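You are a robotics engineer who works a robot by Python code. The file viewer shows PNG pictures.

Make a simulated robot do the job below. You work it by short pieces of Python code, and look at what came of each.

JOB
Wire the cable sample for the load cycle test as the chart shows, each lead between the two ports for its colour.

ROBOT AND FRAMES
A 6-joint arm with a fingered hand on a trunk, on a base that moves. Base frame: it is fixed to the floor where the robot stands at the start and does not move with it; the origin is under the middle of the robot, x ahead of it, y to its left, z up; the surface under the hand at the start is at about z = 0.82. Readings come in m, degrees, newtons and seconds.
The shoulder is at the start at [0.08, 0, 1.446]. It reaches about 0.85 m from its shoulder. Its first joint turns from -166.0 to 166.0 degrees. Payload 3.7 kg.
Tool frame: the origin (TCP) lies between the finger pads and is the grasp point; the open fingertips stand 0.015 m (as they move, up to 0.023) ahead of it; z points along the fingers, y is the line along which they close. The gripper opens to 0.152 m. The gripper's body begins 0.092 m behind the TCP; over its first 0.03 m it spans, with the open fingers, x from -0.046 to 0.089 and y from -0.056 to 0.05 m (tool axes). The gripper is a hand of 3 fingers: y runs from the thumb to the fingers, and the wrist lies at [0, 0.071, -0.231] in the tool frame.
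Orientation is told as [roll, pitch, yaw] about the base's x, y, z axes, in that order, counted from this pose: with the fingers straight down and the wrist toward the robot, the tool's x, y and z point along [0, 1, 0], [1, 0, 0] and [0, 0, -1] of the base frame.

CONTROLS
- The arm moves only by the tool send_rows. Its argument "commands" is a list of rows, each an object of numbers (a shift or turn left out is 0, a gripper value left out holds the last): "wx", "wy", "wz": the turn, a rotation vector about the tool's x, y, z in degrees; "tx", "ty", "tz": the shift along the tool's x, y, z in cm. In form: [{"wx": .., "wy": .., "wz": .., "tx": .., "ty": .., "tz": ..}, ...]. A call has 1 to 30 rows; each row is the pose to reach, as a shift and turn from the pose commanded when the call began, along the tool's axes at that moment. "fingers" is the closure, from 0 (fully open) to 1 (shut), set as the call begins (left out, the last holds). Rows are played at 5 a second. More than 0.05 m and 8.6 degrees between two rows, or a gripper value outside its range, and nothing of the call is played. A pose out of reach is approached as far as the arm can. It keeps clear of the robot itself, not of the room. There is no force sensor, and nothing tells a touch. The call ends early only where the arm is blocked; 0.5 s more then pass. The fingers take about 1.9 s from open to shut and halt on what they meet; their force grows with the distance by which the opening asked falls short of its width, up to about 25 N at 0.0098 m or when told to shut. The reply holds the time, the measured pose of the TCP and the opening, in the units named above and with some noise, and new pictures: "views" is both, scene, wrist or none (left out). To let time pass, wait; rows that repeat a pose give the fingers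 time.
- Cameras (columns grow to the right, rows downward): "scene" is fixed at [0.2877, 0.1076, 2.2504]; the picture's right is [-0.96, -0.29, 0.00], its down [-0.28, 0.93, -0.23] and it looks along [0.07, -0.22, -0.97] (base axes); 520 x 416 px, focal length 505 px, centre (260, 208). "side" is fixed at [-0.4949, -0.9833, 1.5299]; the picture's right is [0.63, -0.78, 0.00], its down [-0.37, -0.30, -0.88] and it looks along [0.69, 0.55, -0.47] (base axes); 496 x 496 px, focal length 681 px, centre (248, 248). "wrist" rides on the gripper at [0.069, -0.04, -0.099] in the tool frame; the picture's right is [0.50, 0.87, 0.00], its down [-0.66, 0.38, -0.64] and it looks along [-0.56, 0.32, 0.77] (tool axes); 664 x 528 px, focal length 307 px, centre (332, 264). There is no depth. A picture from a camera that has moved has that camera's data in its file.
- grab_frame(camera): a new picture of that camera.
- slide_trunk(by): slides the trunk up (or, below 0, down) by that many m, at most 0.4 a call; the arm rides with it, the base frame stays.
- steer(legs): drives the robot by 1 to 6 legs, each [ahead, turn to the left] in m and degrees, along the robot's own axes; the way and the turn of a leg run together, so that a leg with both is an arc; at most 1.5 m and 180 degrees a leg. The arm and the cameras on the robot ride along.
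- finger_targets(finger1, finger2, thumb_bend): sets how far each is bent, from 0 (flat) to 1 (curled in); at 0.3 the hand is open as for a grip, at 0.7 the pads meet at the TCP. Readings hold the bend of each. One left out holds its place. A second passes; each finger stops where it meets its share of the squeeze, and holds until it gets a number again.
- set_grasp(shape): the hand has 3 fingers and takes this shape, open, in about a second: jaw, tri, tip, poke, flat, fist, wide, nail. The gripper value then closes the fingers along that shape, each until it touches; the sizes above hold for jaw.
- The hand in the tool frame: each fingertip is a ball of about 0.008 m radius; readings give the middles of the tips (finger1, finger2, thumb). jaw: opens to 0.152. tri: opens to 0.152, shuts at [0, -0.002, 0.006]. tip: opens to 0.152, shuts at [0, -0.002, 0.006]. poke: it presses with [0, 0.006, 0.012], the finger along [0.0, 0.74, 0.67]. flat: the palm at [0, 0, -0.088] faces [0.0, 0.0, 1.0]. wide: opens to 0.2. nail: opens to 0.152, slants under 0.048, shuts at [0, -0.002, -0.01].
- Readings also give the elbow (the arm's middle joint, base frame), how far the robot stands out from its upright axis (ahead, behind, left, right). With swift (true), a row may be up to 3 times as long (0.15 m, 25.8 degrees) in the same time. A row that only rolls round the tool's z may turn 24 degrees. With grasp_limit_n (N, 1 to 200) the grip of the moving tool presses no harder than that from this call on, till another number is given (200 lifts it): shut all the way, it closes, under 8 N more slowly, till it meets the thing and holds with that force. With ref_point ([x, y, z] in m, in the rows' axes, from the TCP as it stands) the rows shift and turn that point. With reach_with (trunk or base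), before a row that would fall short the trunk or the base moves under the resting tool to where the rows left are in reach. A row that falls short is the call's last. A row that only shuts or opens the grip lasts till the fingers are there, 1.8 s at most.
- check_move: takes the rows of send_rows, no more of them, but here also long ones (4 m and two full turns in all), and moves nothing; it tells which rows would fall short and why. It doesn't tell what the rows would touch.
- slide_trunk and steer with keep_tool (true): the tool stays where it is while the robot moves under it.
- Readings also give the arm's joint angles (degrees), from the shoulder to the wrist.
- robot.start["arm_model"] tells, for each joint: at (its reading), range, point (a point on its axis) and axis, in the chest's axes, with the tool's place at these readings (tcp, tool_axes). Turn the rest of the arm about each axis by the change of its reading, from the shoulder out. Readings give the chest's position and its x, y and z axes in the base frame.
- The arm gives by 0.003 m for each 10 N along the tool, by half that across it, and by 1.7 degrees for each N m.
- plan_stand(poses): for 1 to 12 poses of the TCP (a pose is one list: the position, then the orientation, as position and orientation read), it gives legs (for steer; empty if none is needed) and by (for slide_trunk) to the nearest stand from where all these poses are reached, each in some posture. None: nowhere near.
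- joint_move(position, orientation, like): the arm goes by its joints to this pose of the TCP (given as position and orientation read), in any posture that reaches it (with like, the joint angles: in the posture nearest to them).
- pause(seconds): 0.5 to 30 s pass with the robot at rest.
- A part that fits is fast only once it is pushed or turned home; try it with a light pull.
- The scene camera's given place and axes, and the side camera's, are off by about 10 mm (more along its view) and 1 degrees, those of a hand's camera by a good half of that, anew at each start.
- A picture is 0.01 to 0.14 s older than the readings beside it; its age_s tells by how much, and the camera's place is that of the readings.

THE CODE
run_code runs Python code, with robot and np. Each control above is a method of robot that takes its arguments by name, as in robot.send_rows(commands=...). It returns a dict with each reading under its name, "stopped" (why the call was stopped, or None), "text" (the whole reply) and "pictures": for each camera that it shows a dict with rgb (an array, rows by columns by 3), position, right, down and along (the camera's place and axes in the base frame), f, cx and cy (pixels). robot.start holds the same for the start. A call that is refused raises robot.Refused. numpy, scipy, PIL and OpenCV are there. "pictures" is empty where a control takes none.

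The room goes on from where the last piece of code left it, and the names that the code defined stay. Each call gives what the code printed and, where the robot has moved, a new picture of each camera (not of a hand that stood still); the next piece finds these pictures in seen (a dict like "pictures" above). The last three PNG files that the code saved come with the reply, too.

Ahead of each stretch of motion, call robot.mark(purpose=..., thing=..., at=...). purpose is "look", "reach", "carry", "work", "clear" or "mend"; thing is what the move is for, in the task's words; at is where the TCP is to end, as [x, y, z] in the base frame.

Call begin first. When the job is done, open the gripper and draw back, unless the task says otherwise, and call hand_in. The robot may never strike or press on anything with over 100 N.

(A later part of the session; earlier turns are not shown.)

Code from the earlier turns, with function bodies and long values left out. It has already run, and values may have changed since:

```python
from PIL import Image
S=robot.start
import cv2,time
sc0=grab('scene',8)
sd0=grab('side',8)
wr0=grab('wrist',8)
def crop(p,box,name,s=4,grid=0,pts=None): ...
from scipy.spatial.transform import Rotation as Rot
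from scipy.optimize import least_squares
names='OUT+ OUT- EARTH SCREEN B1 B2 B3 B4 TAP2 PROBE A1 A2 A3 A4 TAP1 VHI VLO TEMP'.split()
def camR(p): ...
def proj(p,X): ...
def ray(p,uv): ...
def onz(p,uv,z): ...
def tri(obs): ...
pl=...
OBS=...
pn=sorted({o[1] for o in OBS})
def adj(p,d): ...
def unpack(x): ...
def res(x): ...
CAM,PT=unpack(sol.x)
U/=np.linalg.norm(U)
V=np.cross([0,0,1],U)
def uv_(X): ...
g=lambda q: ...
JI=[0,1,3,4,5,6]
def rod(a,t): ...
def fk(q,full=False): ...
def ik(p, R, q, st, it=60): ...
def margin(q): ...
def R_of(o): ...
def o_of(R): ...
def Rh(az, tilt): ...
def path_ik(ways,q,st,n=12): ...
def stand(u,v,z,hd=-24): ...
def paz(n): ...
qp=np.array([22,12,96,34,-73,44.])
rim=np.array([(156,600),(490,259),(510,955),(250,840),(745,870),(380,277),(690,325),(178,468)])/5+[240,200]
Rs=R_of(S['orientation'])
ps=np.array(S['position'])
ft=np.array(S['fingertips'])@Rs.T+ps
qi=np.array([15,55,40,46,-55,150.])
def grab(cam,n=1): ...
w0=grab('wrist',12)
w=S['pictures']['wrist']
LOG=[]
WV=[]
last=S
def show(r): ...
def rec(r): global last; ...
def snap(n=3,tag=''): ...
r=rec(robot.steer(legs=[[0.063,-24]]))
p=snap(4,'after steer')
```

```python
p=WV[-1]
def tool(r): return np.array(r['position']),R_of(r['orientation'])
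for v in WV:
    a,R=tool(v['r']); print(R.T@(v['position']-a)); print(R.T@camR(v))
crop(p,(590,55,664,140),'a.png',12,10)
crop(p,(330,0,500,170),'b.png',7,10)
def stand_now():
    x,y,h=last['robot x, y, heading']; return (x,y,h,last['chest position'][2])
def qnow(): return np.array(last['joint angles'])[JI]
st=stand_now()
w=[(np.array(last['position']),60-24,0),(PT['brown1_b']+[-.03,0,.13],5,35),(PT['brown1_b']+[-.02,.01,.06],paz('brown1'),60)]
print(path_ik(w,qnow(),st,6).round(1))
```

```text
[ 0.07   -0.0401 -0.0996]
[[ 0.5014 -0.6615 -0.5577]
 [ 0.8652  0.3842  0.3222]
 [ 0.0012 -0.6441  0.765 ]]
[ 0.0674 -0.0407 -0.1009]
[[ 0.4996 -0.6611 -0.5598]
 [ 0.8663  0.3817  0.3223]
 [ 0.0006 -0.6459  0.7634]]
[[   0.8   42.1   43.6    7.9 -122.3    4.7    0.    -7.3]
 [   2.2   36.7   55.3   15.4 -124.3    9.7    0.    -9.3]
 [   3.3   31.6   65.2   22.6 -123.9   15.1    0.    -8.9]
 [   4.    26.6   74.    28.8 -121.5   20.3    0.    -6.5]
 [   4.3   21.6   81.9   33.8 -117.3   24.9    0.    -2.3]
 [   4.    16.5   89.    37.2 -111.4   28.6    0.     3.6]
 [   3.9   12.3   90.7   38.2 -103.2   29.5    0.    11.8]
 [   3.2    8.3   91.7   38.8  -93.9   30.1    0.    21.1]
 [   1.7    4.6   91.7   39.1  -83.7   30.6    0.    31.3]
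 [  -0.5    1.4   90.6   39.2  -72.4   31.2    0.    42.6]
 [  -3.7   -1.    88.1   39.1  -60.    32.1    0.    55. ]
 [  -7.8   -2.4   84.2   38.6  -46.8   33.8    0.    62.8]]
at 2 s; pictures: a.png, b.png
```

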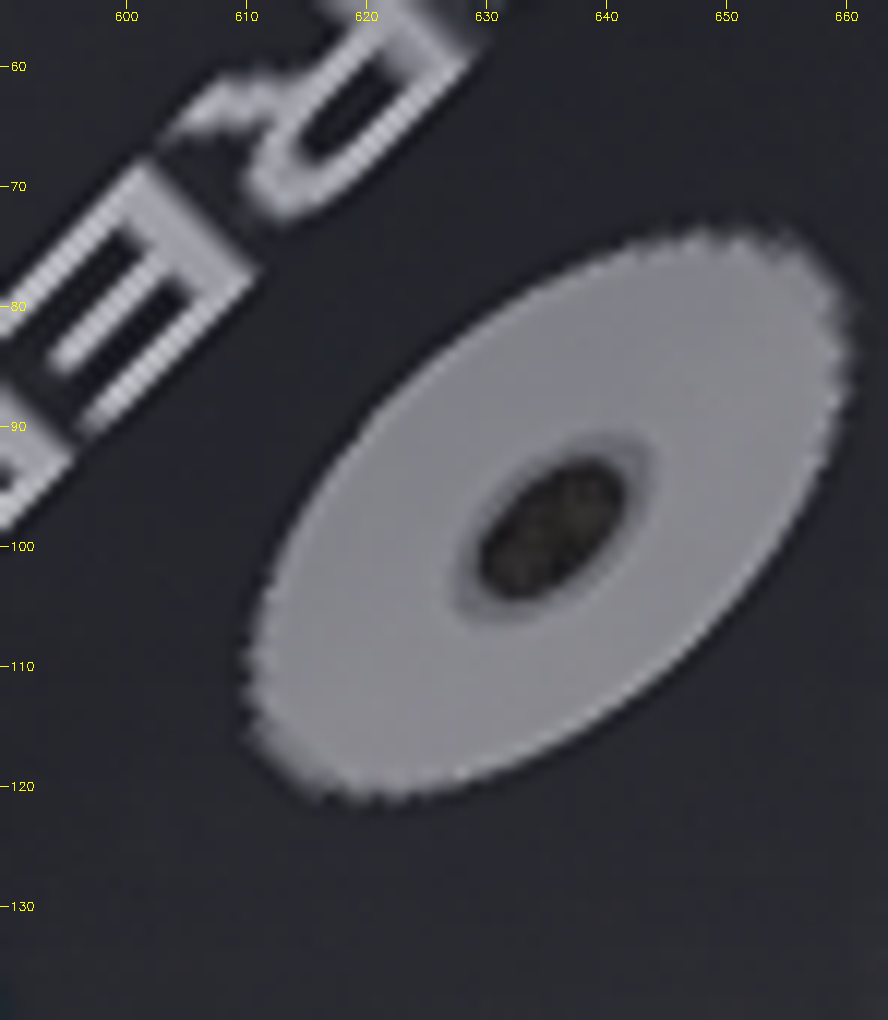

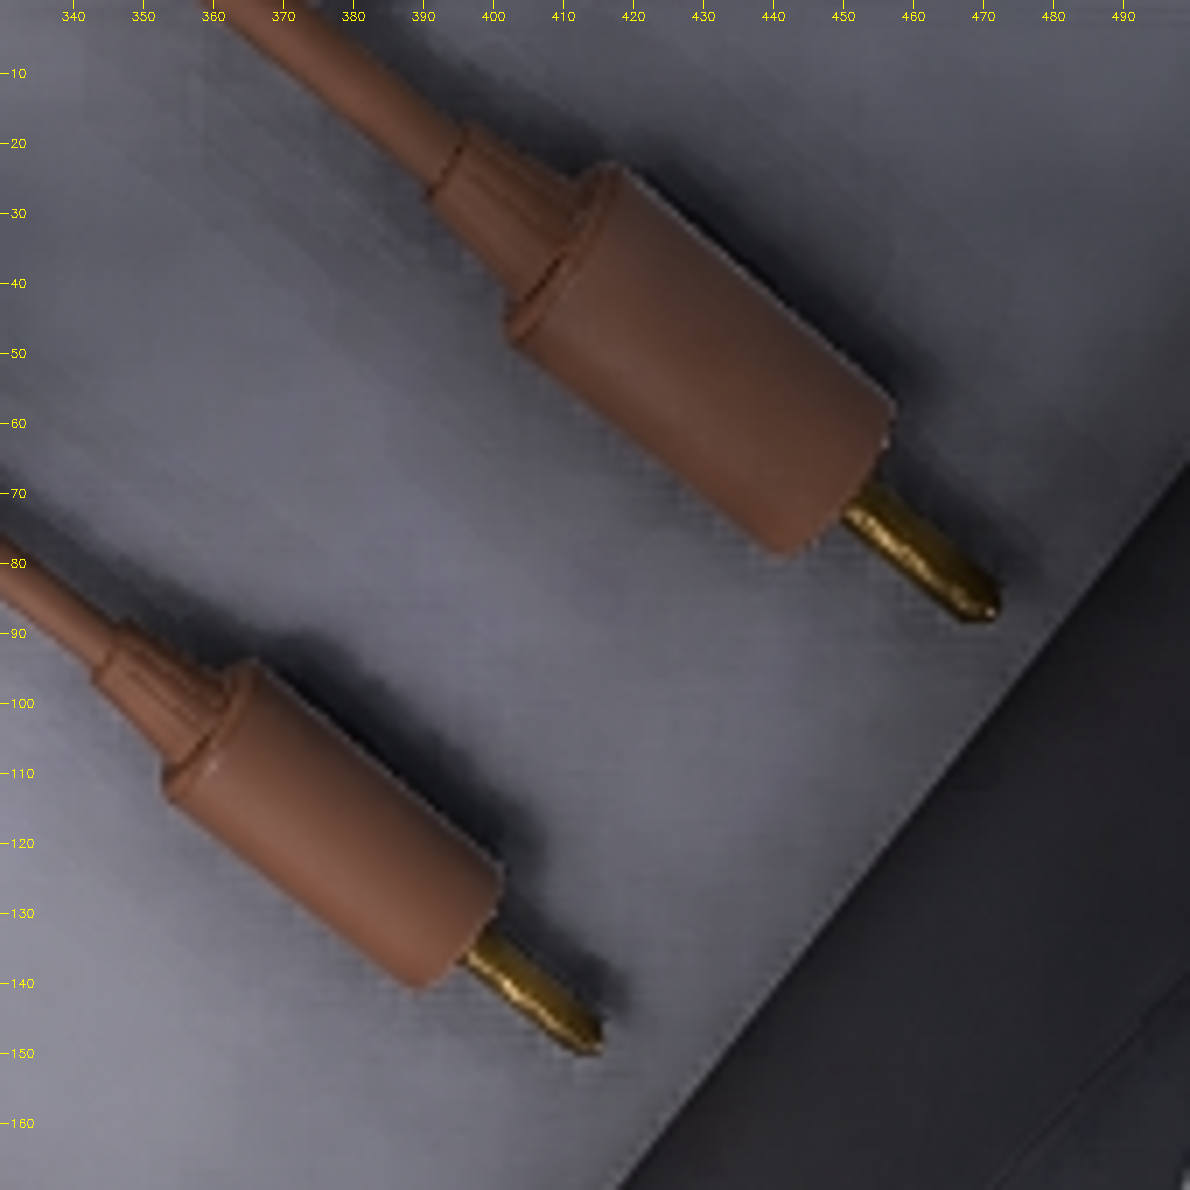

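```python
from scipy.spatial.transform import Slerp
MT=np.array([0.0693,-0.040,-0.0995]); 
_c,_s=np.cos(np.pi/6),.5
MR=Rot.from_matrix(np.array([[0.5,-0.662,-0.5585],[0.866,0.3822,0.3224],[0,-0.6449,0.7643]])).as_matrix()
def campose(p):
    R=camR(p)@MR.T; R=Rot.from_matrix(R).as_matrix(); return p['position']-R@MT,R
CMD=[campose(WV[-1])[0],campose(WV[-1])[1]]
def interp(ways,dp=.035,da=7.,ease=True):
    # ways: list of (p,R), from the commanded pose
    out=[];p0,Ra=CMD
    for w in ways:
        p1,Rb=np.array(w[0],float),w[1]; d=w[2] if len(w)>2 else dp
        ang=np.degrees(Rot.from_matrix(Ra.T@Rb).magnitude())
        n=max(1,int(np.ceil(max(np.linalg.norm(p1-p0)/d,ang/da)-1e-6)))
        sl=Slerp([0,1],Rot.from_matrix([Ra,Rb]))
        for s in np.linspace(0,1,n+1)[1:]: out.append((p0+(p1-p0)*s,sl(s).as_matrix()))
        p0,Ra=p1,Rb
    return out
def torows(poses):
    p0,Ra=CMD;rows=[]
    for p,R in poses:
        t=Ra.T@(p-p0)*100; w=np.degrees(Rot.from_matrix(Ra.T@R).as_rotvec())
        rows.append(dict(tx=t[0],ty=t[1],tz=t[2],wx=w[0],wy=w[1],wz=w[2]))
    return [{k:float(v) for k,v in r.items()} for r in rows]
def sim(poses,st=None,q=None,verbose=False):
    q=qnow() if q is None else q; st=st or stand_now(); o=[]
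    for p,R in poses:
        q,e=ik(p,R,q,st); o.append(np.r_[q,e*1000,margin(q)])
    o=np.array(o)
    if verbose: print(o.round(1))
    return o
def play(poses,**kw):
    assert len(poses)<=30,len(poses)
    r=rec(robot.send_rows(commands=torows(poses),**kw))
    if r['stopped']: print('STOPPED',r['text'])
    CMD[0],CMD[1]=poses[-1][0].copy(),poses[-1][1].copy()
    return r
Rg=Rh(paz('brown1'),60)
hov=PT['brown1_b']+[-.03,.012,.075]
poses=interp([(hov,Rg)]); o=sim(poses,verbose=True)
print(robot.check_move(commands=torows(poses))['text'])
```

```text
[[   0.3   40.9   45.1    5.1 -121.6    4.5    0.    -6.6]
 [   1.1   35.5   55.6    9.8 -122.     8.7    0.    -7. ]
 [   1.8   30.7   63.9   14.2 -120.6   12.9    0.    -5.6]
 [   2.3   26.3   70.9   18.2 -117.9   16.9    0.    -2.9]
 [   2.6   22.1   76.7   21.7 -114.    20.4    0.     1. ]
 [   2.8   18.    81.6   24.6 -109.2   23.5    0.     5.8]
 [   2.7   14.    85.6   27.1 -103.3   26.2    0.    11.7]
 [   2.2   10.1   88.7   29.2  -96.6   28.4    0.    18.4]
 [   1.4    6.4   90.9   31.   -88.9   30.3    0.    26.1]
 [   0.     2.9   92.2   32.5  -80.3   32.     0.    34.7]
 [  -1.9   -0.2   92.5   34.   -70.9   33.5    0.    44.1]
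 [  -4.4   -2.8   91.8   35.4  -60.7   35.     0.    54.3]
 [  -7.6   -4.7   90.    36.8  -49.7   36.5    0.    57. ]]
would fall short: row 1, 2, 3, 4, 5, 6, 7, 8, 9, 10, 11, 12, 13 (row 1: joint 5 at its end (1 is at the shoulder); short by 0.006 m and 6.0 degrees; another posture of the arm reaches the last pose; with reach_with the robot looks for a place from which the rows are in reach)
fingertips at the last pose, as now bent (base frame): [[0.623, -0.17, 0.968], [0.534, -0.206, 0.859], [0.599, -0.076, 0.859]]
at 2 s; pictures: scene, wrist, side
```

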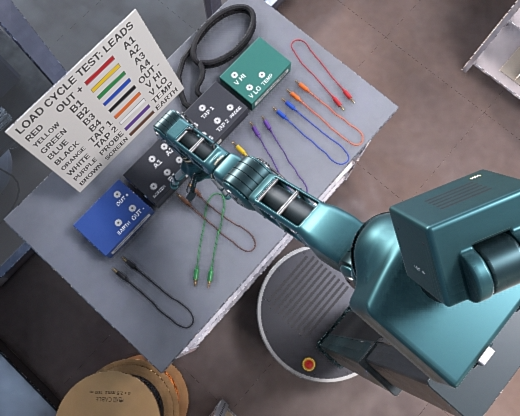

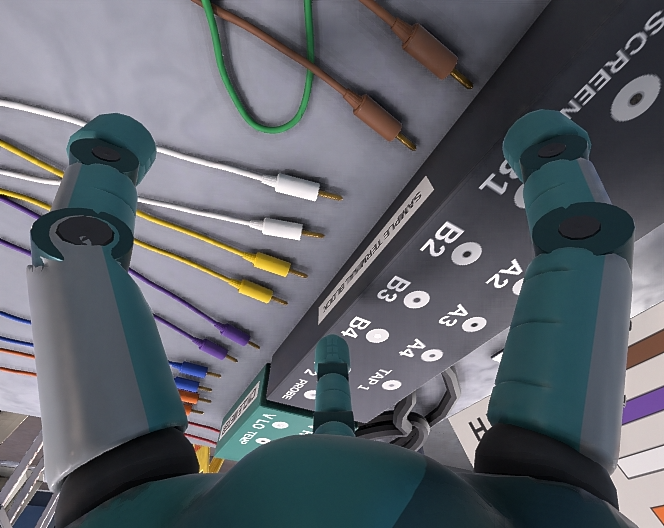

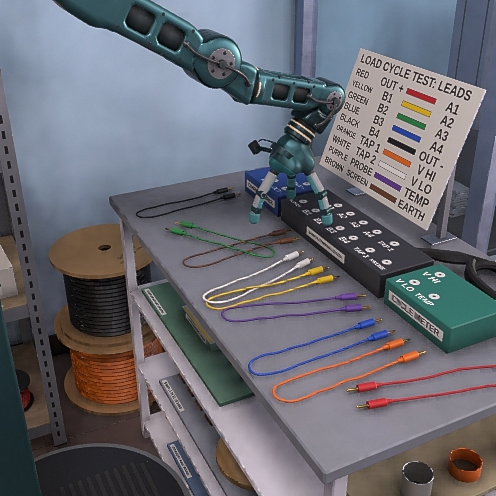

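```python
def fkw(q,st):
    Rb=rod([0,0,1],np.radians(st[2])); t,R=fk(q); return Rb@t+[st[0],st[1],st[3]],Rb@R
def jpath(p1,R1,qg,st=None,start=None,dp=.04,da=7.5,bump=0):
    st=st or stand_now(); p0,Ra=start or CMD
    q0,e0=ik(p0,Ra,qnow(),st); q1,e1=ik(p1,R1,qg,st); assert e1<1e-3,e1
    ss=np.linspace(0,1,200); D=[fkw(q0+(q1-q0)*s,st) for s in ss]
    D=[(p+np.array([0,0,bump*np.sin(np.pi*s)]),R) for (p,R),s in zip(D,ss)]
    c=np.r_[0,np.cumsum([max(np.linalg.norm(a[0]-b[0])/dp,np.degrees(Rot.from_matrix(a[1].T@b[1]).magnitude())/da) for a,b in zip(D[:-1],D[1:])])]
    n=int(np.ceil(c[-1])); out=[D[min(199,np.searchsorted(c,c[-1]*k/n))] for k in range(1,n)]
    return out+[(np.array(p1),R1)]
poses=jpath(hov,Rg,qp); sim(poses,verbose=True)
for p,R in poses: print(p,uv_(p),(np.array(last['fingertips'])@R.T+p)[:,2])
print(robot.check_move(commands=torows(poses))['text'])
```

```text
[[  -1.2   43.9   34.2    3.7 -111.2    3.9    0.     3.8]
 [  -1.8   39.    39.7    7.  -105.1    7.1    0.     9.9]
 [  -2.4   34.5   45.    10.1  -99.3   10.2    0.    15.7]
 [  -3.    29.9   50.2   13.2  -93.5   13.2    0.    21.5]
 [  -3.6   25.3   55.5   16.3  -87.8   16.3    0.    27.2]
 [  -4.2   21.    60.4   19.3  -82.3   19.2    0.    32.7]
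 [  -4.8   16.5   65.7   22.4  -76.5   22.2    0.    38.5]
 [  -5.4   12.2   70.6   25.3  -71.1   25.1    0.    43.9]
 [  -5.9    7.9   75.5   28.2  -65.7   28.     0.    49.3]
 [  -6.5    3.6   80.5   31.1  -60.2   30.9    0.    54.8]
 [  -7.1   -0.7   85.4   34.1  -54.8   33.7    0.    60.2]
 [  -7.6   -4.7   90.    36.8  -49.7   36.4    0.    57. ]]
[ 0.5699 -0.22    0.8983] [ 0.0471 -0.0907] [0.8986 0.8951 0.8826]
[ 0.5838 -0.2111  0.8772] [ 0.0333 -0.0816] [0.8849 0.876  0.8525]
[ 0.595  -0.2024  0.8622] [ 0.0207 -0.0749] [0.8773 0.8617 0.8299]
[ 0.6039 -0.1937  0.8517] [ 0.0091 -0.0704] [0.8746 0.8508 0.813 ]
[ 0.6103 -0.1851  0.8458] [-0.0013 -0.068 ] [0.8765 0.8432 0.8019]
[ 0.6137 -0.1776  0.8442] [-0.0096 -0.0679] [0.8821 0.8388 0.7967]
[ 0.6146 -0.1702  0.8464] [-0.0167 -0.0702] [0.8917 0.8369 0.7967]
[ 0.6126 -0.1641  0.8519] [-0.0215 -0.0745] [0.9037 0.8376 0.8015]
[ 0.6079 -0.1588  0.8605] [-0.0243 -0.0809] [0.9181 0.8405 0.8109]
[ 0.6005 -0.1546  0.8717] [-0.0252 -0.0893] [0.9344 0.8454 0.8244]
[ 0.5906 -0.1514  0.8854] [-0.024  -0.0998] [0.9522 0.8523 0.8418]
[ 0.5789 -0.1494  0.9002] [-0.0211 -0.1112] [0.9697 0.8605 0.8612]
every row is in reach
fingertips at the last pose, as now bent (base frame): [[0.623, -0.17, 0.968], [0.534, -0.206, 0.859], [0.599, -0.076, 0.859]]
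at 2 s; pictures: scene, wrist, side
```

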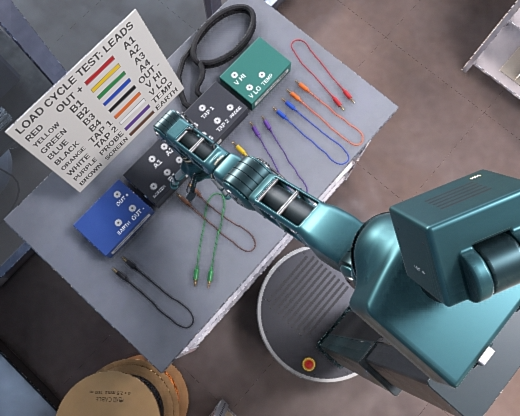

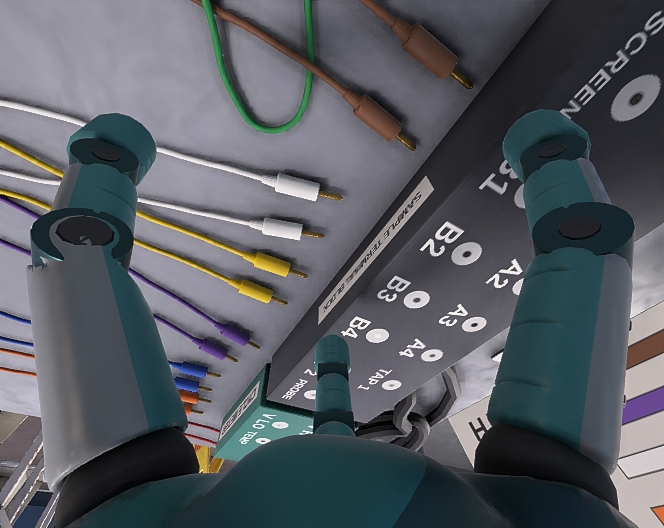

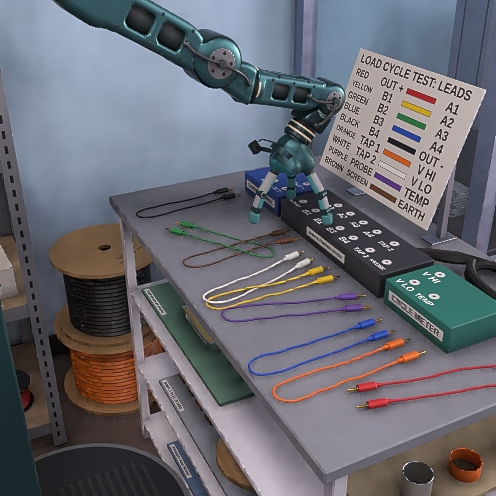

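```python
poses=jpath(hov+[0,0,.19],Rg,qp,bump=0.02); sim(poses,verbose=True)
for p,R in poses: print(p,uv_(p),(np.array(last['fingertips'])@R.T+p)[:,2])
print(robot.check_move(commands=torows(poses))['text'])
```

```text
[[  -1.1   44.3   38.8    2.6 -116.5    5.5    0.    -1.5]
 [  -1.7   40.1   48.3    5.  -114.9   10.8    0.     0.1]
 [  -2.3   36.4   56.7    7.2 -113.    15.8    0.     2. ]
 [  -2.9   32.7   64.9    9.4 -110.9   20.8    0.     4.1]
 [  -3.5   28.9   73.2   11.7 -108.4   26.1    0.     6.6]
 [  -4.    25.2   81.    13.9 -105.9   31.     0.     9.1]
 [  -4.6   21.3   89.    16.1 -103.    36.2    0.    12. ]
 [  -5.2   17.2   96.9   18.4 -100.    41.3    0.    15. ]
 [  -5.8   13.1  104.8   20.6  -96.7   46.3    0.    18.3]
 [  -6.4    9.1  112.    22.7  -93.4   50.9    0.    21.6]
 [  -7.     4.7  119.7   25.   -89.8   55.7    0.    25.2]
 [  -7.6    0.1  127.4   27.2  -86.1   60.3    0.    19.6]]
[ 0.5731 -0.23    0.9222] [ 0.0548 -0.0836] [0.9199 0.9214 0.9068]
[ 0.5907 -0.2303  0.9242] [ 0.0479 -0.0675] [0.9274 0.9276 0.8993]
[ 0.6045 -0.2291  0.9298] [ 0.0412 -0.0553] [0.9393 0.9356 0.8968]
[ 0.6154 -0.2264  0.9385] [ 0.0343 -0.0464] [0.955  0.9452 0.8985]
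[ 0.6236 -0.222   0.9508] [ 0.0269 -0.0408] [0.9752 0.9564 0.9047]
[ 0.628  -0.2163  0.9646] [ 0.0199 -0.0391] [0.9968 0.9677 0.9143]
[ 0.629  -0.2086  0.9815] [ 0.0126 -0.0413] [1.0218 0.9801 0.9284]
[ 0.6262 -0.1995  1.0002] [ 0.0053 -0.0477] [1.0484 0.9929 0.9463]
[ 0.6195 -0.1888  1.0206] [-0.0017 -0.0581] [1.0759 1.0062 0.9678]
[ 0.6099 -0.1774  1.0413] [-0.0082 -0.0715] [1.1024 1.0192 0.9912]
[ 0.5962 -0.164   1.0649] [-0.0148 -0.0895] [1.1309 1.0341 1.0195]
[ 0.5789 -0.1494  1.0902] [-0.0211 -0.1112] [1.1597 1.0505 1.0512]
every row is in reach
fingertips at the last pose, as now bent (base frame): [[0.623, -0.17, 1.158], [0.534, -0.206, 1.049], [0.599, -0.076, 1.049]]
at 2 s; pictures: scene, wrist, side
```

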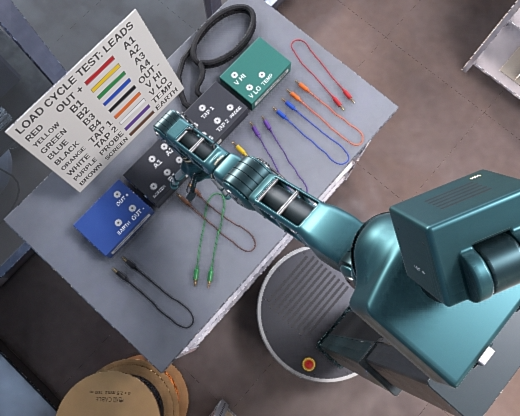

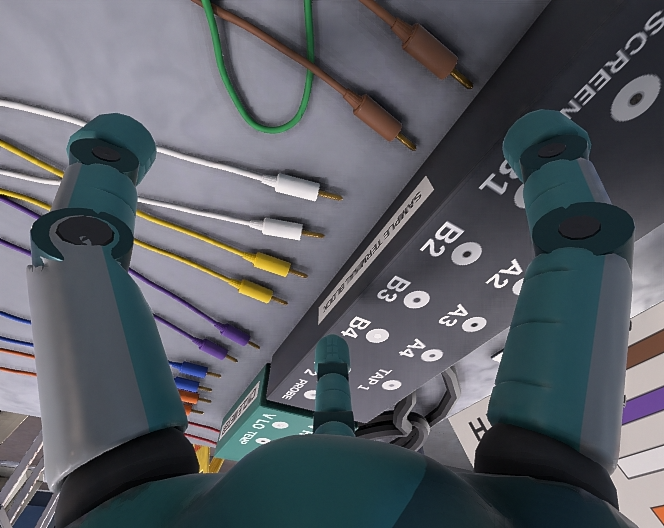

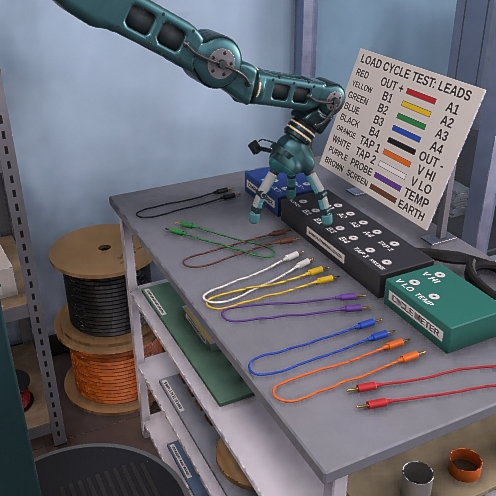

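```python
robot.mark(purpose='reach',thing='brown lead, first plug',at=[float(x) for x in hov])
poses=jpath(hov+[0,0,.19],Rg,qp,bump=0.012)
r=play(poses,fingers=0.8); show(r); p=snap(4,'high')
def perr(p):
    a,R=campose(p); return (a-CMD[0])*1000,np.degrees(Rot.from_matrix(R@CMD[1].T).as_rotvec())
print(perr(p)); crop(p,(0,0,664,528),'a.png',2,50)
r=rec(robot.slide_trunk(by=-0.19)); CMD[0]=CMD[0]+[0,0,-.19]; show(r); p=snap(4,'hover'); print(perr(p))
crop(p,(0,0,664,528),'b.png',2,50)
crop(grab('side',4),(150,130,350,280),'c.png',7,20)
```

```text
{'stopped': None, 'time': 4.8, 'position': [0.5811, -0.1486, 1.0901], 'orientation': [56.1, -25.8, -100.7], 'grip_width': 0.0291, 'bend': [0.62, 0.62, 0.62], 'fingertips': [[0.0202, 0.0117, 0.0052], [-0.0197, 0.012, 0.0061], [-0.0003, -0.0227, 0.0055]], 'joint angles': [-7.4, 0.2, 0.0, 127.3, 27.3, -86.2, 60.2], 'chest position': [0.0629, -0.0145, 1.4461]}
(array([ 0.4104, -0.0517,  0.3864]), array([ 0.0417,  0.0845, -0.0514]))
{'stopped': None, 'time': 7.6, 'position': [0.5798, -0.1496, 0.9013], 'orientation': [56.1, -25.8, -100.7], 'grip_width': 0.0295, 'bend': [0.62, 0.62, 0.62], 'fingertips': [[0.0202, 0.0117, 0.0052], [-0.0197, 0.012, 0.0061], [-0.0003, -0.0227, 0.0055]], 'joint angles': [-7.4, 0.2, 0.0, 127.3, 27.3, -86.1, 60.1], 'chest position': [0.0627, -0.013, 1.2565]}
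(array([ 0.3521, -0.0679,  1.0924]), array([-0.0507, -0.035 , -0.0104]))
at 8 s; pictures: scene, wrist, side, a.png, b.png, c.png
```

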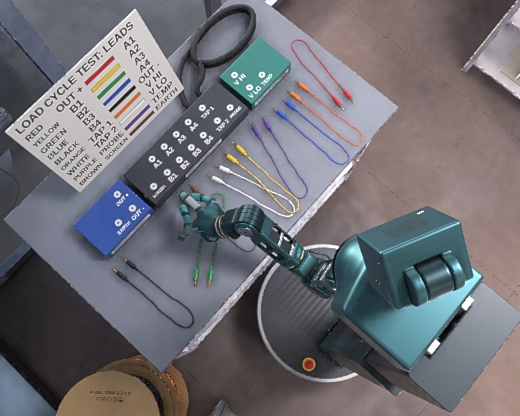

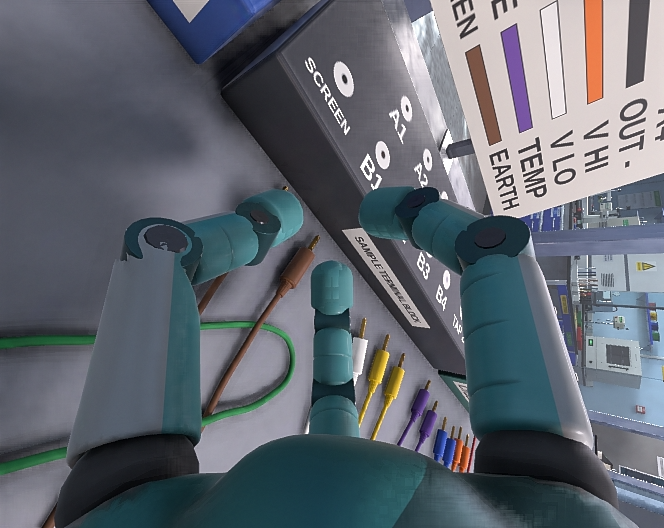

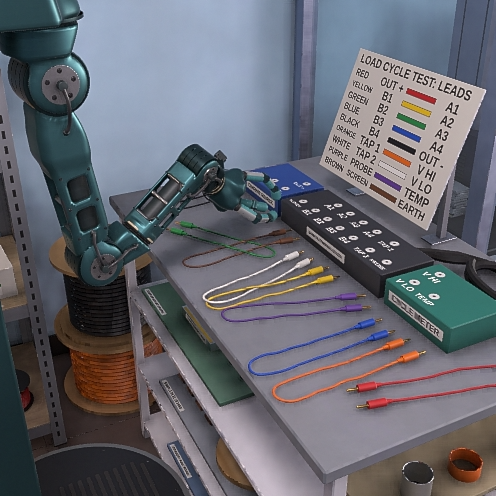

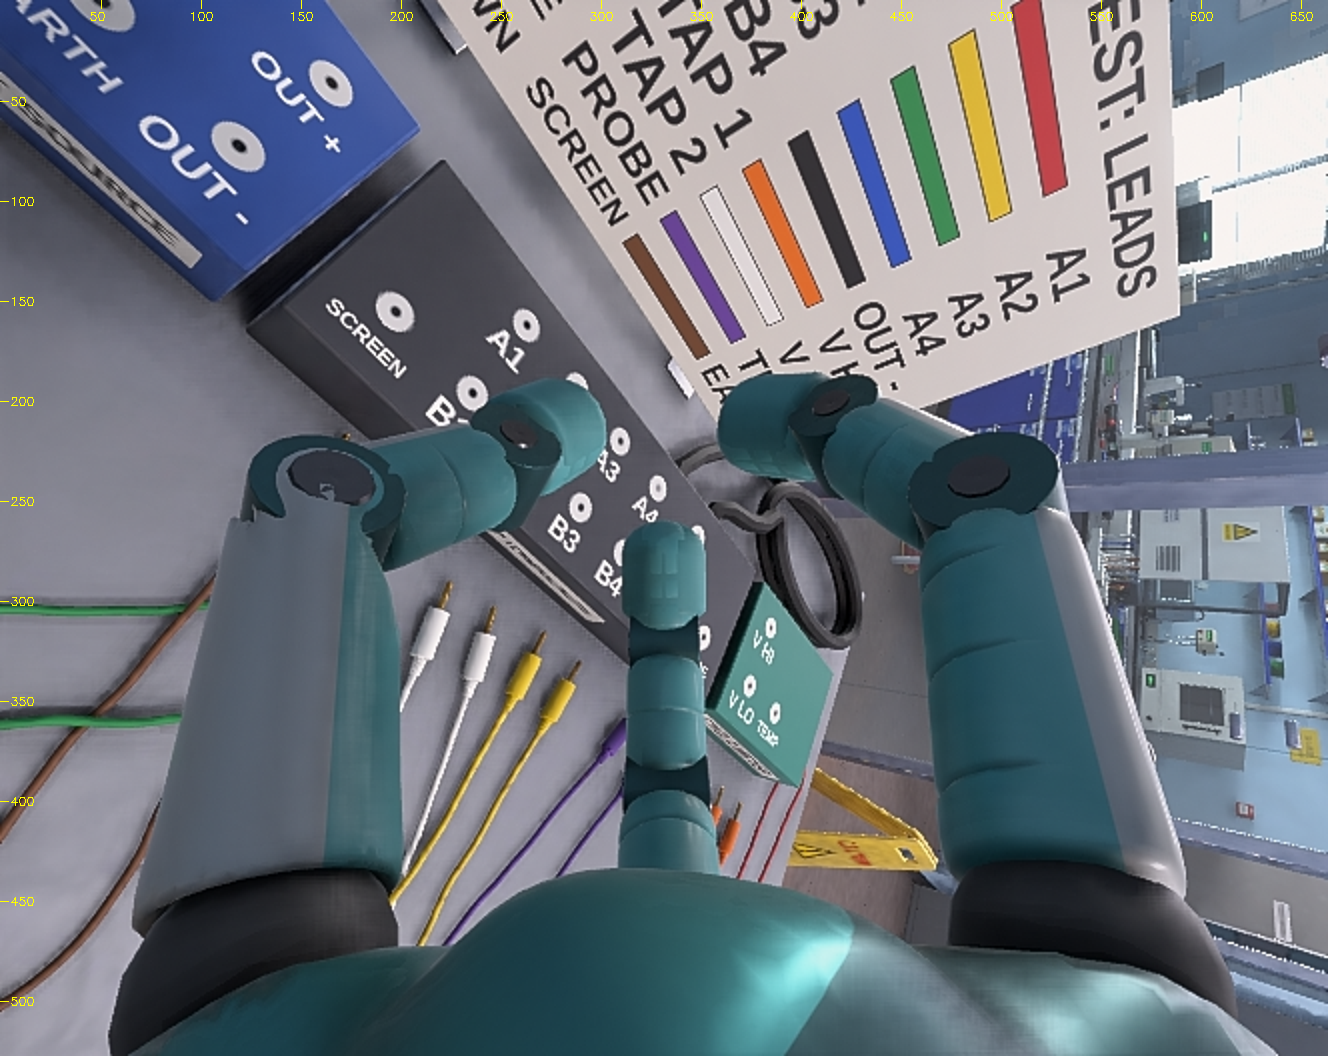

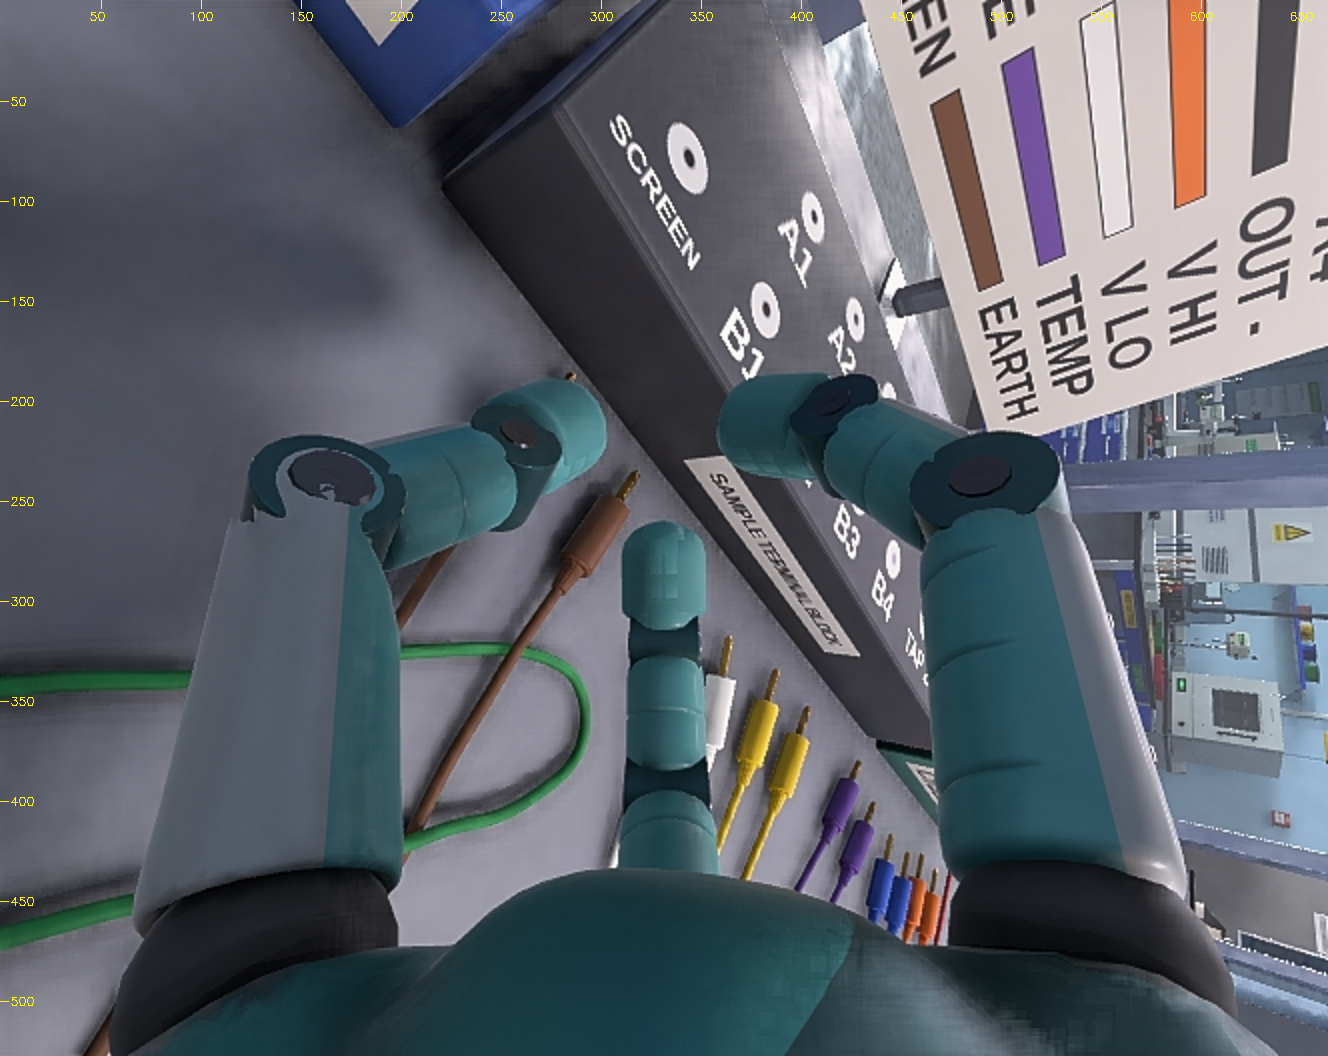

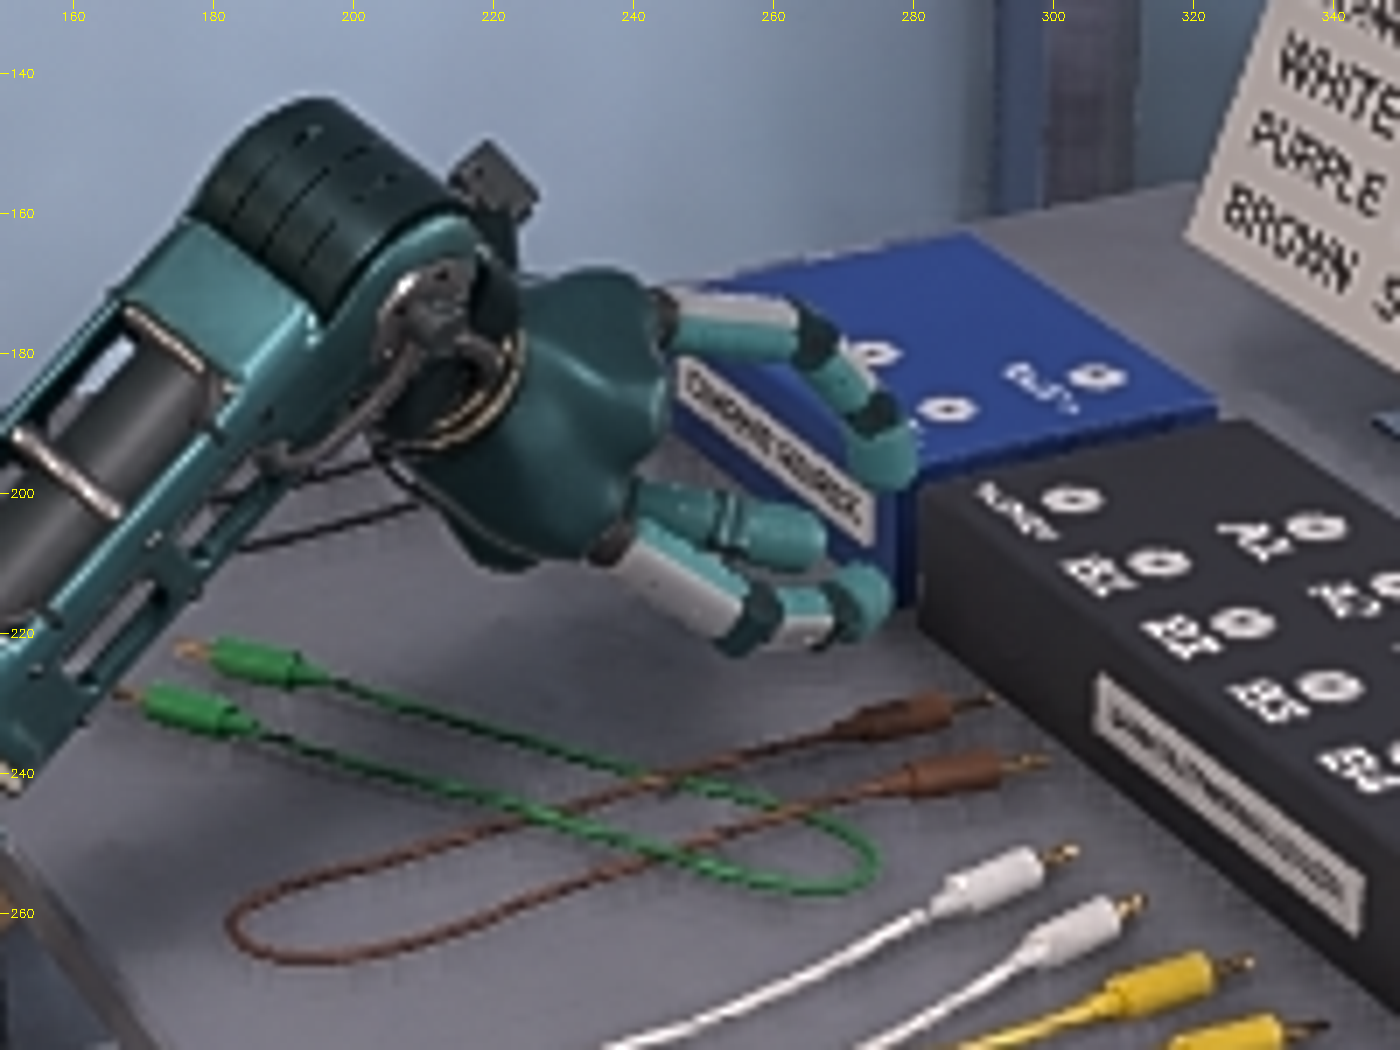

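```python
from scipy.ndimage import map_coordinates, gaussian_filter
HE=np.zeros(6)
def cal(p,he=None):
    he=HE if he is None else he
    R=camR(p); q=dict(p); q['position']=p['position']+R@he[:3]; R=R@Rot.from_rotvec(he[3:]).as_matrix()
    q['right'],q['down'],q['along']=R.T; return q
def samp(img,uv): return map_coordinates(img,[uv[:,1]-.5,uv[:,0]-.5],order=1,mode='constant',cval=np.nan)
def findport(p,X,search=.010,rr=.010):
    g=np.asarray(p['rgb'],float)[...,0]
    if (np.array(X)-p['position'])@p['along']<.03: return None
    h=.0005; n=int((search+.014)/h); a=np.arange(-n,n+1)*h; A,B=np.meshgrid(a,a)
    W=X+np.c_[A.ravel(),B.ravel(),0*A.ravel()]
    im=samp(g,proj(p,W)).reshape(A.shape)
    if np.isnan(im).mean()>.6: return None
    im=np.nan_to_num(im,nan=np.nanmedian(im)).astype(np.float32)
    m=int(.013/h); b=np.arange(-m,m+1)*h; D=np.hypot(*np.meshgrid(b,b)); T=((D<rr)&(D>.0028)).astype(np.float32)
    s=cv2.matchTemplate(im,T,cv2.TM_CCOEFF_NORMED); i,j=np.unravel_index(s.argmax(),s.shape)
    c=X+[a[j+m],a[i+m],0]; th=np.linspace(0,2*np.pi,72,endpoint=False); rs=np.arange(.0065,.0135,.0001)
    for it in range(2):
        E=[]
        for t in th:
            d=np.array([np.cos(t),np.sin(t),0]); v=samp(g,proj(p,c+rs[:,None]*d))
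            if np.isnan(v).any(): continue
            hi,lo=v[:12].mean(),v[-12:].min()
            if hi-lo<25: continue
            k=np.argmax(v<(hi+lo)/2)
            if k==0: continue
            f=(v[k-1]-(hi+lo)/2)/(v[k-1]-v[k]); E.append((c+d*(rs[k-1]+f*.0001))[:2])
        if len(E)<20: return None
        E=np.array(E); f=least_squares(lambda x:np.linalg.norm(E-x[:2],axis=1)-x[2],[c[0],c[1],rr],loss='cauchy',f_scale=.0002,x_scale=.001)
        c=np.r_[f.x[:2],X[2]]
    inl=(np.abs(f.fun)<.0005).sum()
    return dict(X=c,uv=proj(p,c)[0],r=f.x[2],inl=inl,score=s.max())
PO=[]
for i,v in enumerate(WV):
    for n in names:
        d=findport(cal(v),PT[n],.014)
        if d and d['score']>.7 and d['inl']>=50:
            PO.append((i,n,d['uv'])); print(i,n,((d['X']-PT[n])*1000).round(1),round(d['r']*1000,2),d['inl'],round(d['score'],2))
```

```text
0 OUT- [-15.2   7.5   0. ] 9.0 72 0.85
0 SCREEN [-11.7  10.2   0. ] 9.14 69 0.89
0 B2 [-8.6 13.   0. ] 9.16 70 0.83
0 B3 [-7.  13.8  0. ] 9.19 56 0.85
0 B4 [-5.9 14.2  0. ] 9.17 65 0.82
0 TAP2 [-4.3 13.8  0. ] 9.31 54 0.85
0 A1 [-14.1  14.7   0. ] 9.27 53 0.78
1 SCREEN [-11.8  -2.2   0. ] 9.16 56 0.88
1 B2 [-9.5  1.8  0. ] 9.17 72 0.83
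1 B3 [-8.3  3.7  0. ] 9.13 72 0.85
1 B4 [-7.5  5.   0. ] 9.22 72 0.78
1 A3 [-11.5   5.7   0. ] 9.05 72 0.83
1 A4 [-10.    7.4   0. ] 9.11 72 0.84
1 TAP1 [-8.3  9.6  0. ] 9.26 69 0.87
1 VLO [-3.  10.3  0. ] 9.31 62 0.85
2 OUT+ [-2.9 -1.5  0. ] 9.46 72 0.93
2 OUT- [-2.3 -2.5  0. ] 9.5 72 0.94
2 SCREEN [-0.9 -2.   0. ] 9.57 72 0.94
2 B1 [-0.2 -1.6  0. ] 9.47 66 0.87
2 B3 [ 1.4 -0.6  0. ] 9.46 72 0.9
2 A1 [-1.3 -0.2  0. ] 9.46 72 0.9
2 A3 [0.4 0.8 0. ] 9.46 72 0.9
2 A4 [1.4 1.2 0. ] 9.49 65 0.88
2 VHI [4.4 3.1 0. ] 9.36 60 0.91
2 VLO [5.9 1.5 0. ] 9.45 61 0.91
2 TEMP [6.4 2.6 0. ] 9.54 59 0.9
3 SCREEN [-2.4 -0.8  0. ] 9.36 72 0.91
3 B1 [-1.6  0.5  0. ] 9.29 71 0.86
3 B4 [1.6 5.6 0. ] 9.29 62 0.82
3 A1 [-4.1  3.   0. ] 9.17 72 0.85
3 A2 [-2.9  4.6  0. ] 9.14 69 0.84
at 8 s; pictures: none, as the robot has not moved
```

```python
GRID={'OUT+':(-.14,.06),'OUT-':(-.14,0),'EARTH':(-.195,0),'SCREEN':(-.055,0),'B1':(0,0),'B2':(.05,0),'B3':(.1,0),'B4':(.15,0),'TAP2':(.21,0),'PROBE':(.265,0),'A1':(0,.06),'A2':(.05,.06),'A3':(.1,.06),'A4':(.15,.06),'TAP1':(.21,.06),'VHI':(.35,.06),'VLO':(.35,0),'TEMP':(.405,0)}
XO=[(0,o[1],o[2],o[3]) for o in OBS if o[0]=='wrist' and o[1] not in names]
XO+=[(1,'brown1_t',np.array([995,615])/7+[330,0],.8),(1,'brown2_t',np.array([598,1048])/7+[330,0],.8),(1,'white1_t',np.array([342.5,199]),1.),(1,'white2_t',np.array([325,237]),1.),(1,'yellow1_t',np.array([307.5,275.5]),1.),(1,'yellow2_t',np.array([288,303]),1.),
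 (3,'brown2_t',np.array([637,471])/2,.8),(3,'brown1_t',np.array([573,372])/2,1.),(3,'white2_t',np.array([729,635])/2,.8),(3,'yellow1_t',np.array([776,669])/2,.8),(3,'yellow2_t',np.array([807,706])/2,.8),(3,'purple1_t',np.array([858,759])/2,.8),(3,'purple2_t',np.array([873,801])/2,.8),
 (2,'white1_t',np.array([449,580])/2,.8),(2,'white2_t',np.array([493,606])/2,.8),(2,'yellow1_t',np.array([544,631])/2,.8),(2,'yellow2_t',np.array([578,660])/2,.8)]
pp=[n for n in pn if n not in names]
def BA(sp=.0003,sa=.0008):
    global HE,CAM,PT,U,V,ZT,ZP,VD
    vs=sorted({o[0] for o in PO}|{o[0] for o in XO}); nv=len(vs)
    def up(x):
        he=x[:6]; C={'scene':adj(sc0,x[6:12]),'side':adj(sd0,x[12:18])}
        o=np.r_[x[18:20],x[21]]; u=np.array([np.cos(x[20]),np.sin(x[20]),0]); v=np.cross([0,0,1],u)
        X={}
        for k,n in enumerate(names):
            g=np.array(GRID[n]); X[n]=o+u*g[0]+v*g[1]
            if k<3 or n=='OUT+': X[n]=X[n]+x[23:26]
            elif k>=15: X[n]=X[n]+x[26:29]
        for n,xy in zip(pp,x[29:29+2*len(pp)].reshape(-1,2)): X[n]=np.r_[xy,x[22]]
        d=x[29+2*len(pp):].reshape(-1,6)
        W={i:adj(cal(WV[i],he),d[k]) for k,i in enumerate(vs)}
        return he,C,X,W,d,u,v
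    fo=[o for o in OBS if o[0]!='wrist']
    def res(x):
        he,C,X,W,d,u,v=up(x); r=[]
        for i in vs:
            L=[o for o in PO if o[0]==i]
            if L: r.append(((proj(W[i],np.array([X[o[1]] for o in L]))-np.array([o[2] for o in L]))/.2).ravel())
        for i,n,q,s in XO: r.append((proj(W[i],X[n])[0]-q)/s)
        for c in C:
            L=[o for o in fo if o[0]==c]; r.append(((proj(C[c],np.array([X[o[1]] for o in L]))-np.array([o[2] for o in L]))/np.array([o[3] for o in L])[:,None]).ravel())
        r+=[he[:3]/.005,he[3:]/.008,x[6:9]/.01,x[9:12]/.015,x[12:15]/.01,x[15:18]/.015,x[23:29]/.001,(d[:,:3]/sp).ravel(),(d[:,3:]/sa).ravel()]
        return np.concatenate(r)
    x0=np.r_[HE,np.zeros(12),PT['B1'][:2],np.arctan2(U[1],U[0]),PT['B1'][2],.825,np.zeros(6),np.array([PT[n][:2] for n in pp]).ravel(),np.zeros(6*nv)]
    s=least_squares(res,x0,loss='soft_l1',x_scale=.003,max_nfev=40)
    HE,CAM,PT,W,d,U,V=up(s.x); ZT=s.x[22]; ZP=s.x[21]; VD=dict(zip(vs,d))
    cov=np.sqrt(np.diag(np.linalg.inv(s.jac.T@s.jac)))
    print('HE',HE*1000,'+-',cov[:6]*1000); print('grid',s.x[18:23],'+-',cov[18:23]*1000,'box offs',s.x[23:29]*1000)
    print('port rms px',np.sqrt(np.mean(s.fun[:2*len(PO)]**2))*.2,'all',np.sqrt(np.mean(s.fun**2))); print((d*1000).round(2))
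BA()
```

```text
HE [ -0.2836   3.304  -12.8086  -4.7889   8.1377  12.6475] +- [0.4398 0.4123 2.4552 1.0572 1.0254 1.8802]
grid [ 0.6678 -0.2124 -1.9916  0.8799  0.8307] +- [0.4534 1.8361 2.0114 1.7357 1.7851] box offs [ 0.009  -0.2084 -0.1628  0.0004  0.4207  0.204 ]
port rms px 0.06737049572718712 all 0.5462457085966779
[[ 0.02 -0.7   0.06 -0.06 -0.58 -0.36]
 [ 0.08  0.14 -0.47  0.48  0.12  0.16]
 [-0.15  0.14  0.21  0.2   0.08 -0.25]
 [ 0.05  0.02  0.02 -0.22  0.24  0.29]]
at 8 s; pictures: none, as the robot has not moved
```

```python
def toolcam(p):
    q=cal(p); a,R=campose(p); t=dict(q); t['position']=R.T@(q['position']-a); t['right'],t['down'],t['along']=(R.T@camR(q)).T; return t
def circ(p,X,r,n=40):
    d=X-p['position']; d/=np.linalg.norm(d); a=np.cross(d,[0,0,1.]);a/=np.linalg.norm(a); b=np.cross(d,a); t=np.linspace(0,2*np.pi,n)[:,None]
    return proj(p,X+r*(np.cos(t)*a+np.sin(t)*b))
def draw(p,box,name,s,lines,grid=10):
    im=crop(p,box,None,s,grid)
    for L,c in lines:
        L=(np.array(L)-[int(round(box[0])),int(round(box[1]))])*s-.5; cv2.polylines(im,[np.round(L*16).astype(np.int32)],False,c,1,cv2.LINE_AA,4)
    if name: Image.fromarray(im).save(name)
    return im
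def tipsr(r,z): return np.array([[r*_c,r*.5,z],[-r*_c,r*.5,z],[0,-r,z]])
tc=toolcam(WV[3]); print(tc['position'])
draw(WV[3],(110,170,550,420),'a.png',3,[(circ(tc,X,.008),(255,0,255)) for X in tipsr(.023,.0056)],20)
draw(WV[0],(40,90,640,420),'b.png',2,[(circ(tc,X,.008),(255,0,255)) for X in tipsr(.084,.006)],20)
sd3=grab('side',4); a,R=campose(WV[3])
im1=draw(sd3,(220,160,300,240),None,9,[(circ(CAM['side'],a+R@X,.008),(255,0,255)) for X in tipsr(.023,.0056)])
a,R=campose(WV[0])
im2=draw(sd0,(170,140,250,220),None,9,[(circ(CAM['side'],a+R@X,.008),(255,0,255)) for X in tipsr(.084,.006)])
Image.fromarray(np.hstack([im1,im2])).save('c.png')
```

```text
[ 0.0741 -0.0431 -0.1114]
at 8 s; pictures: a.png, b.png, c.png
```

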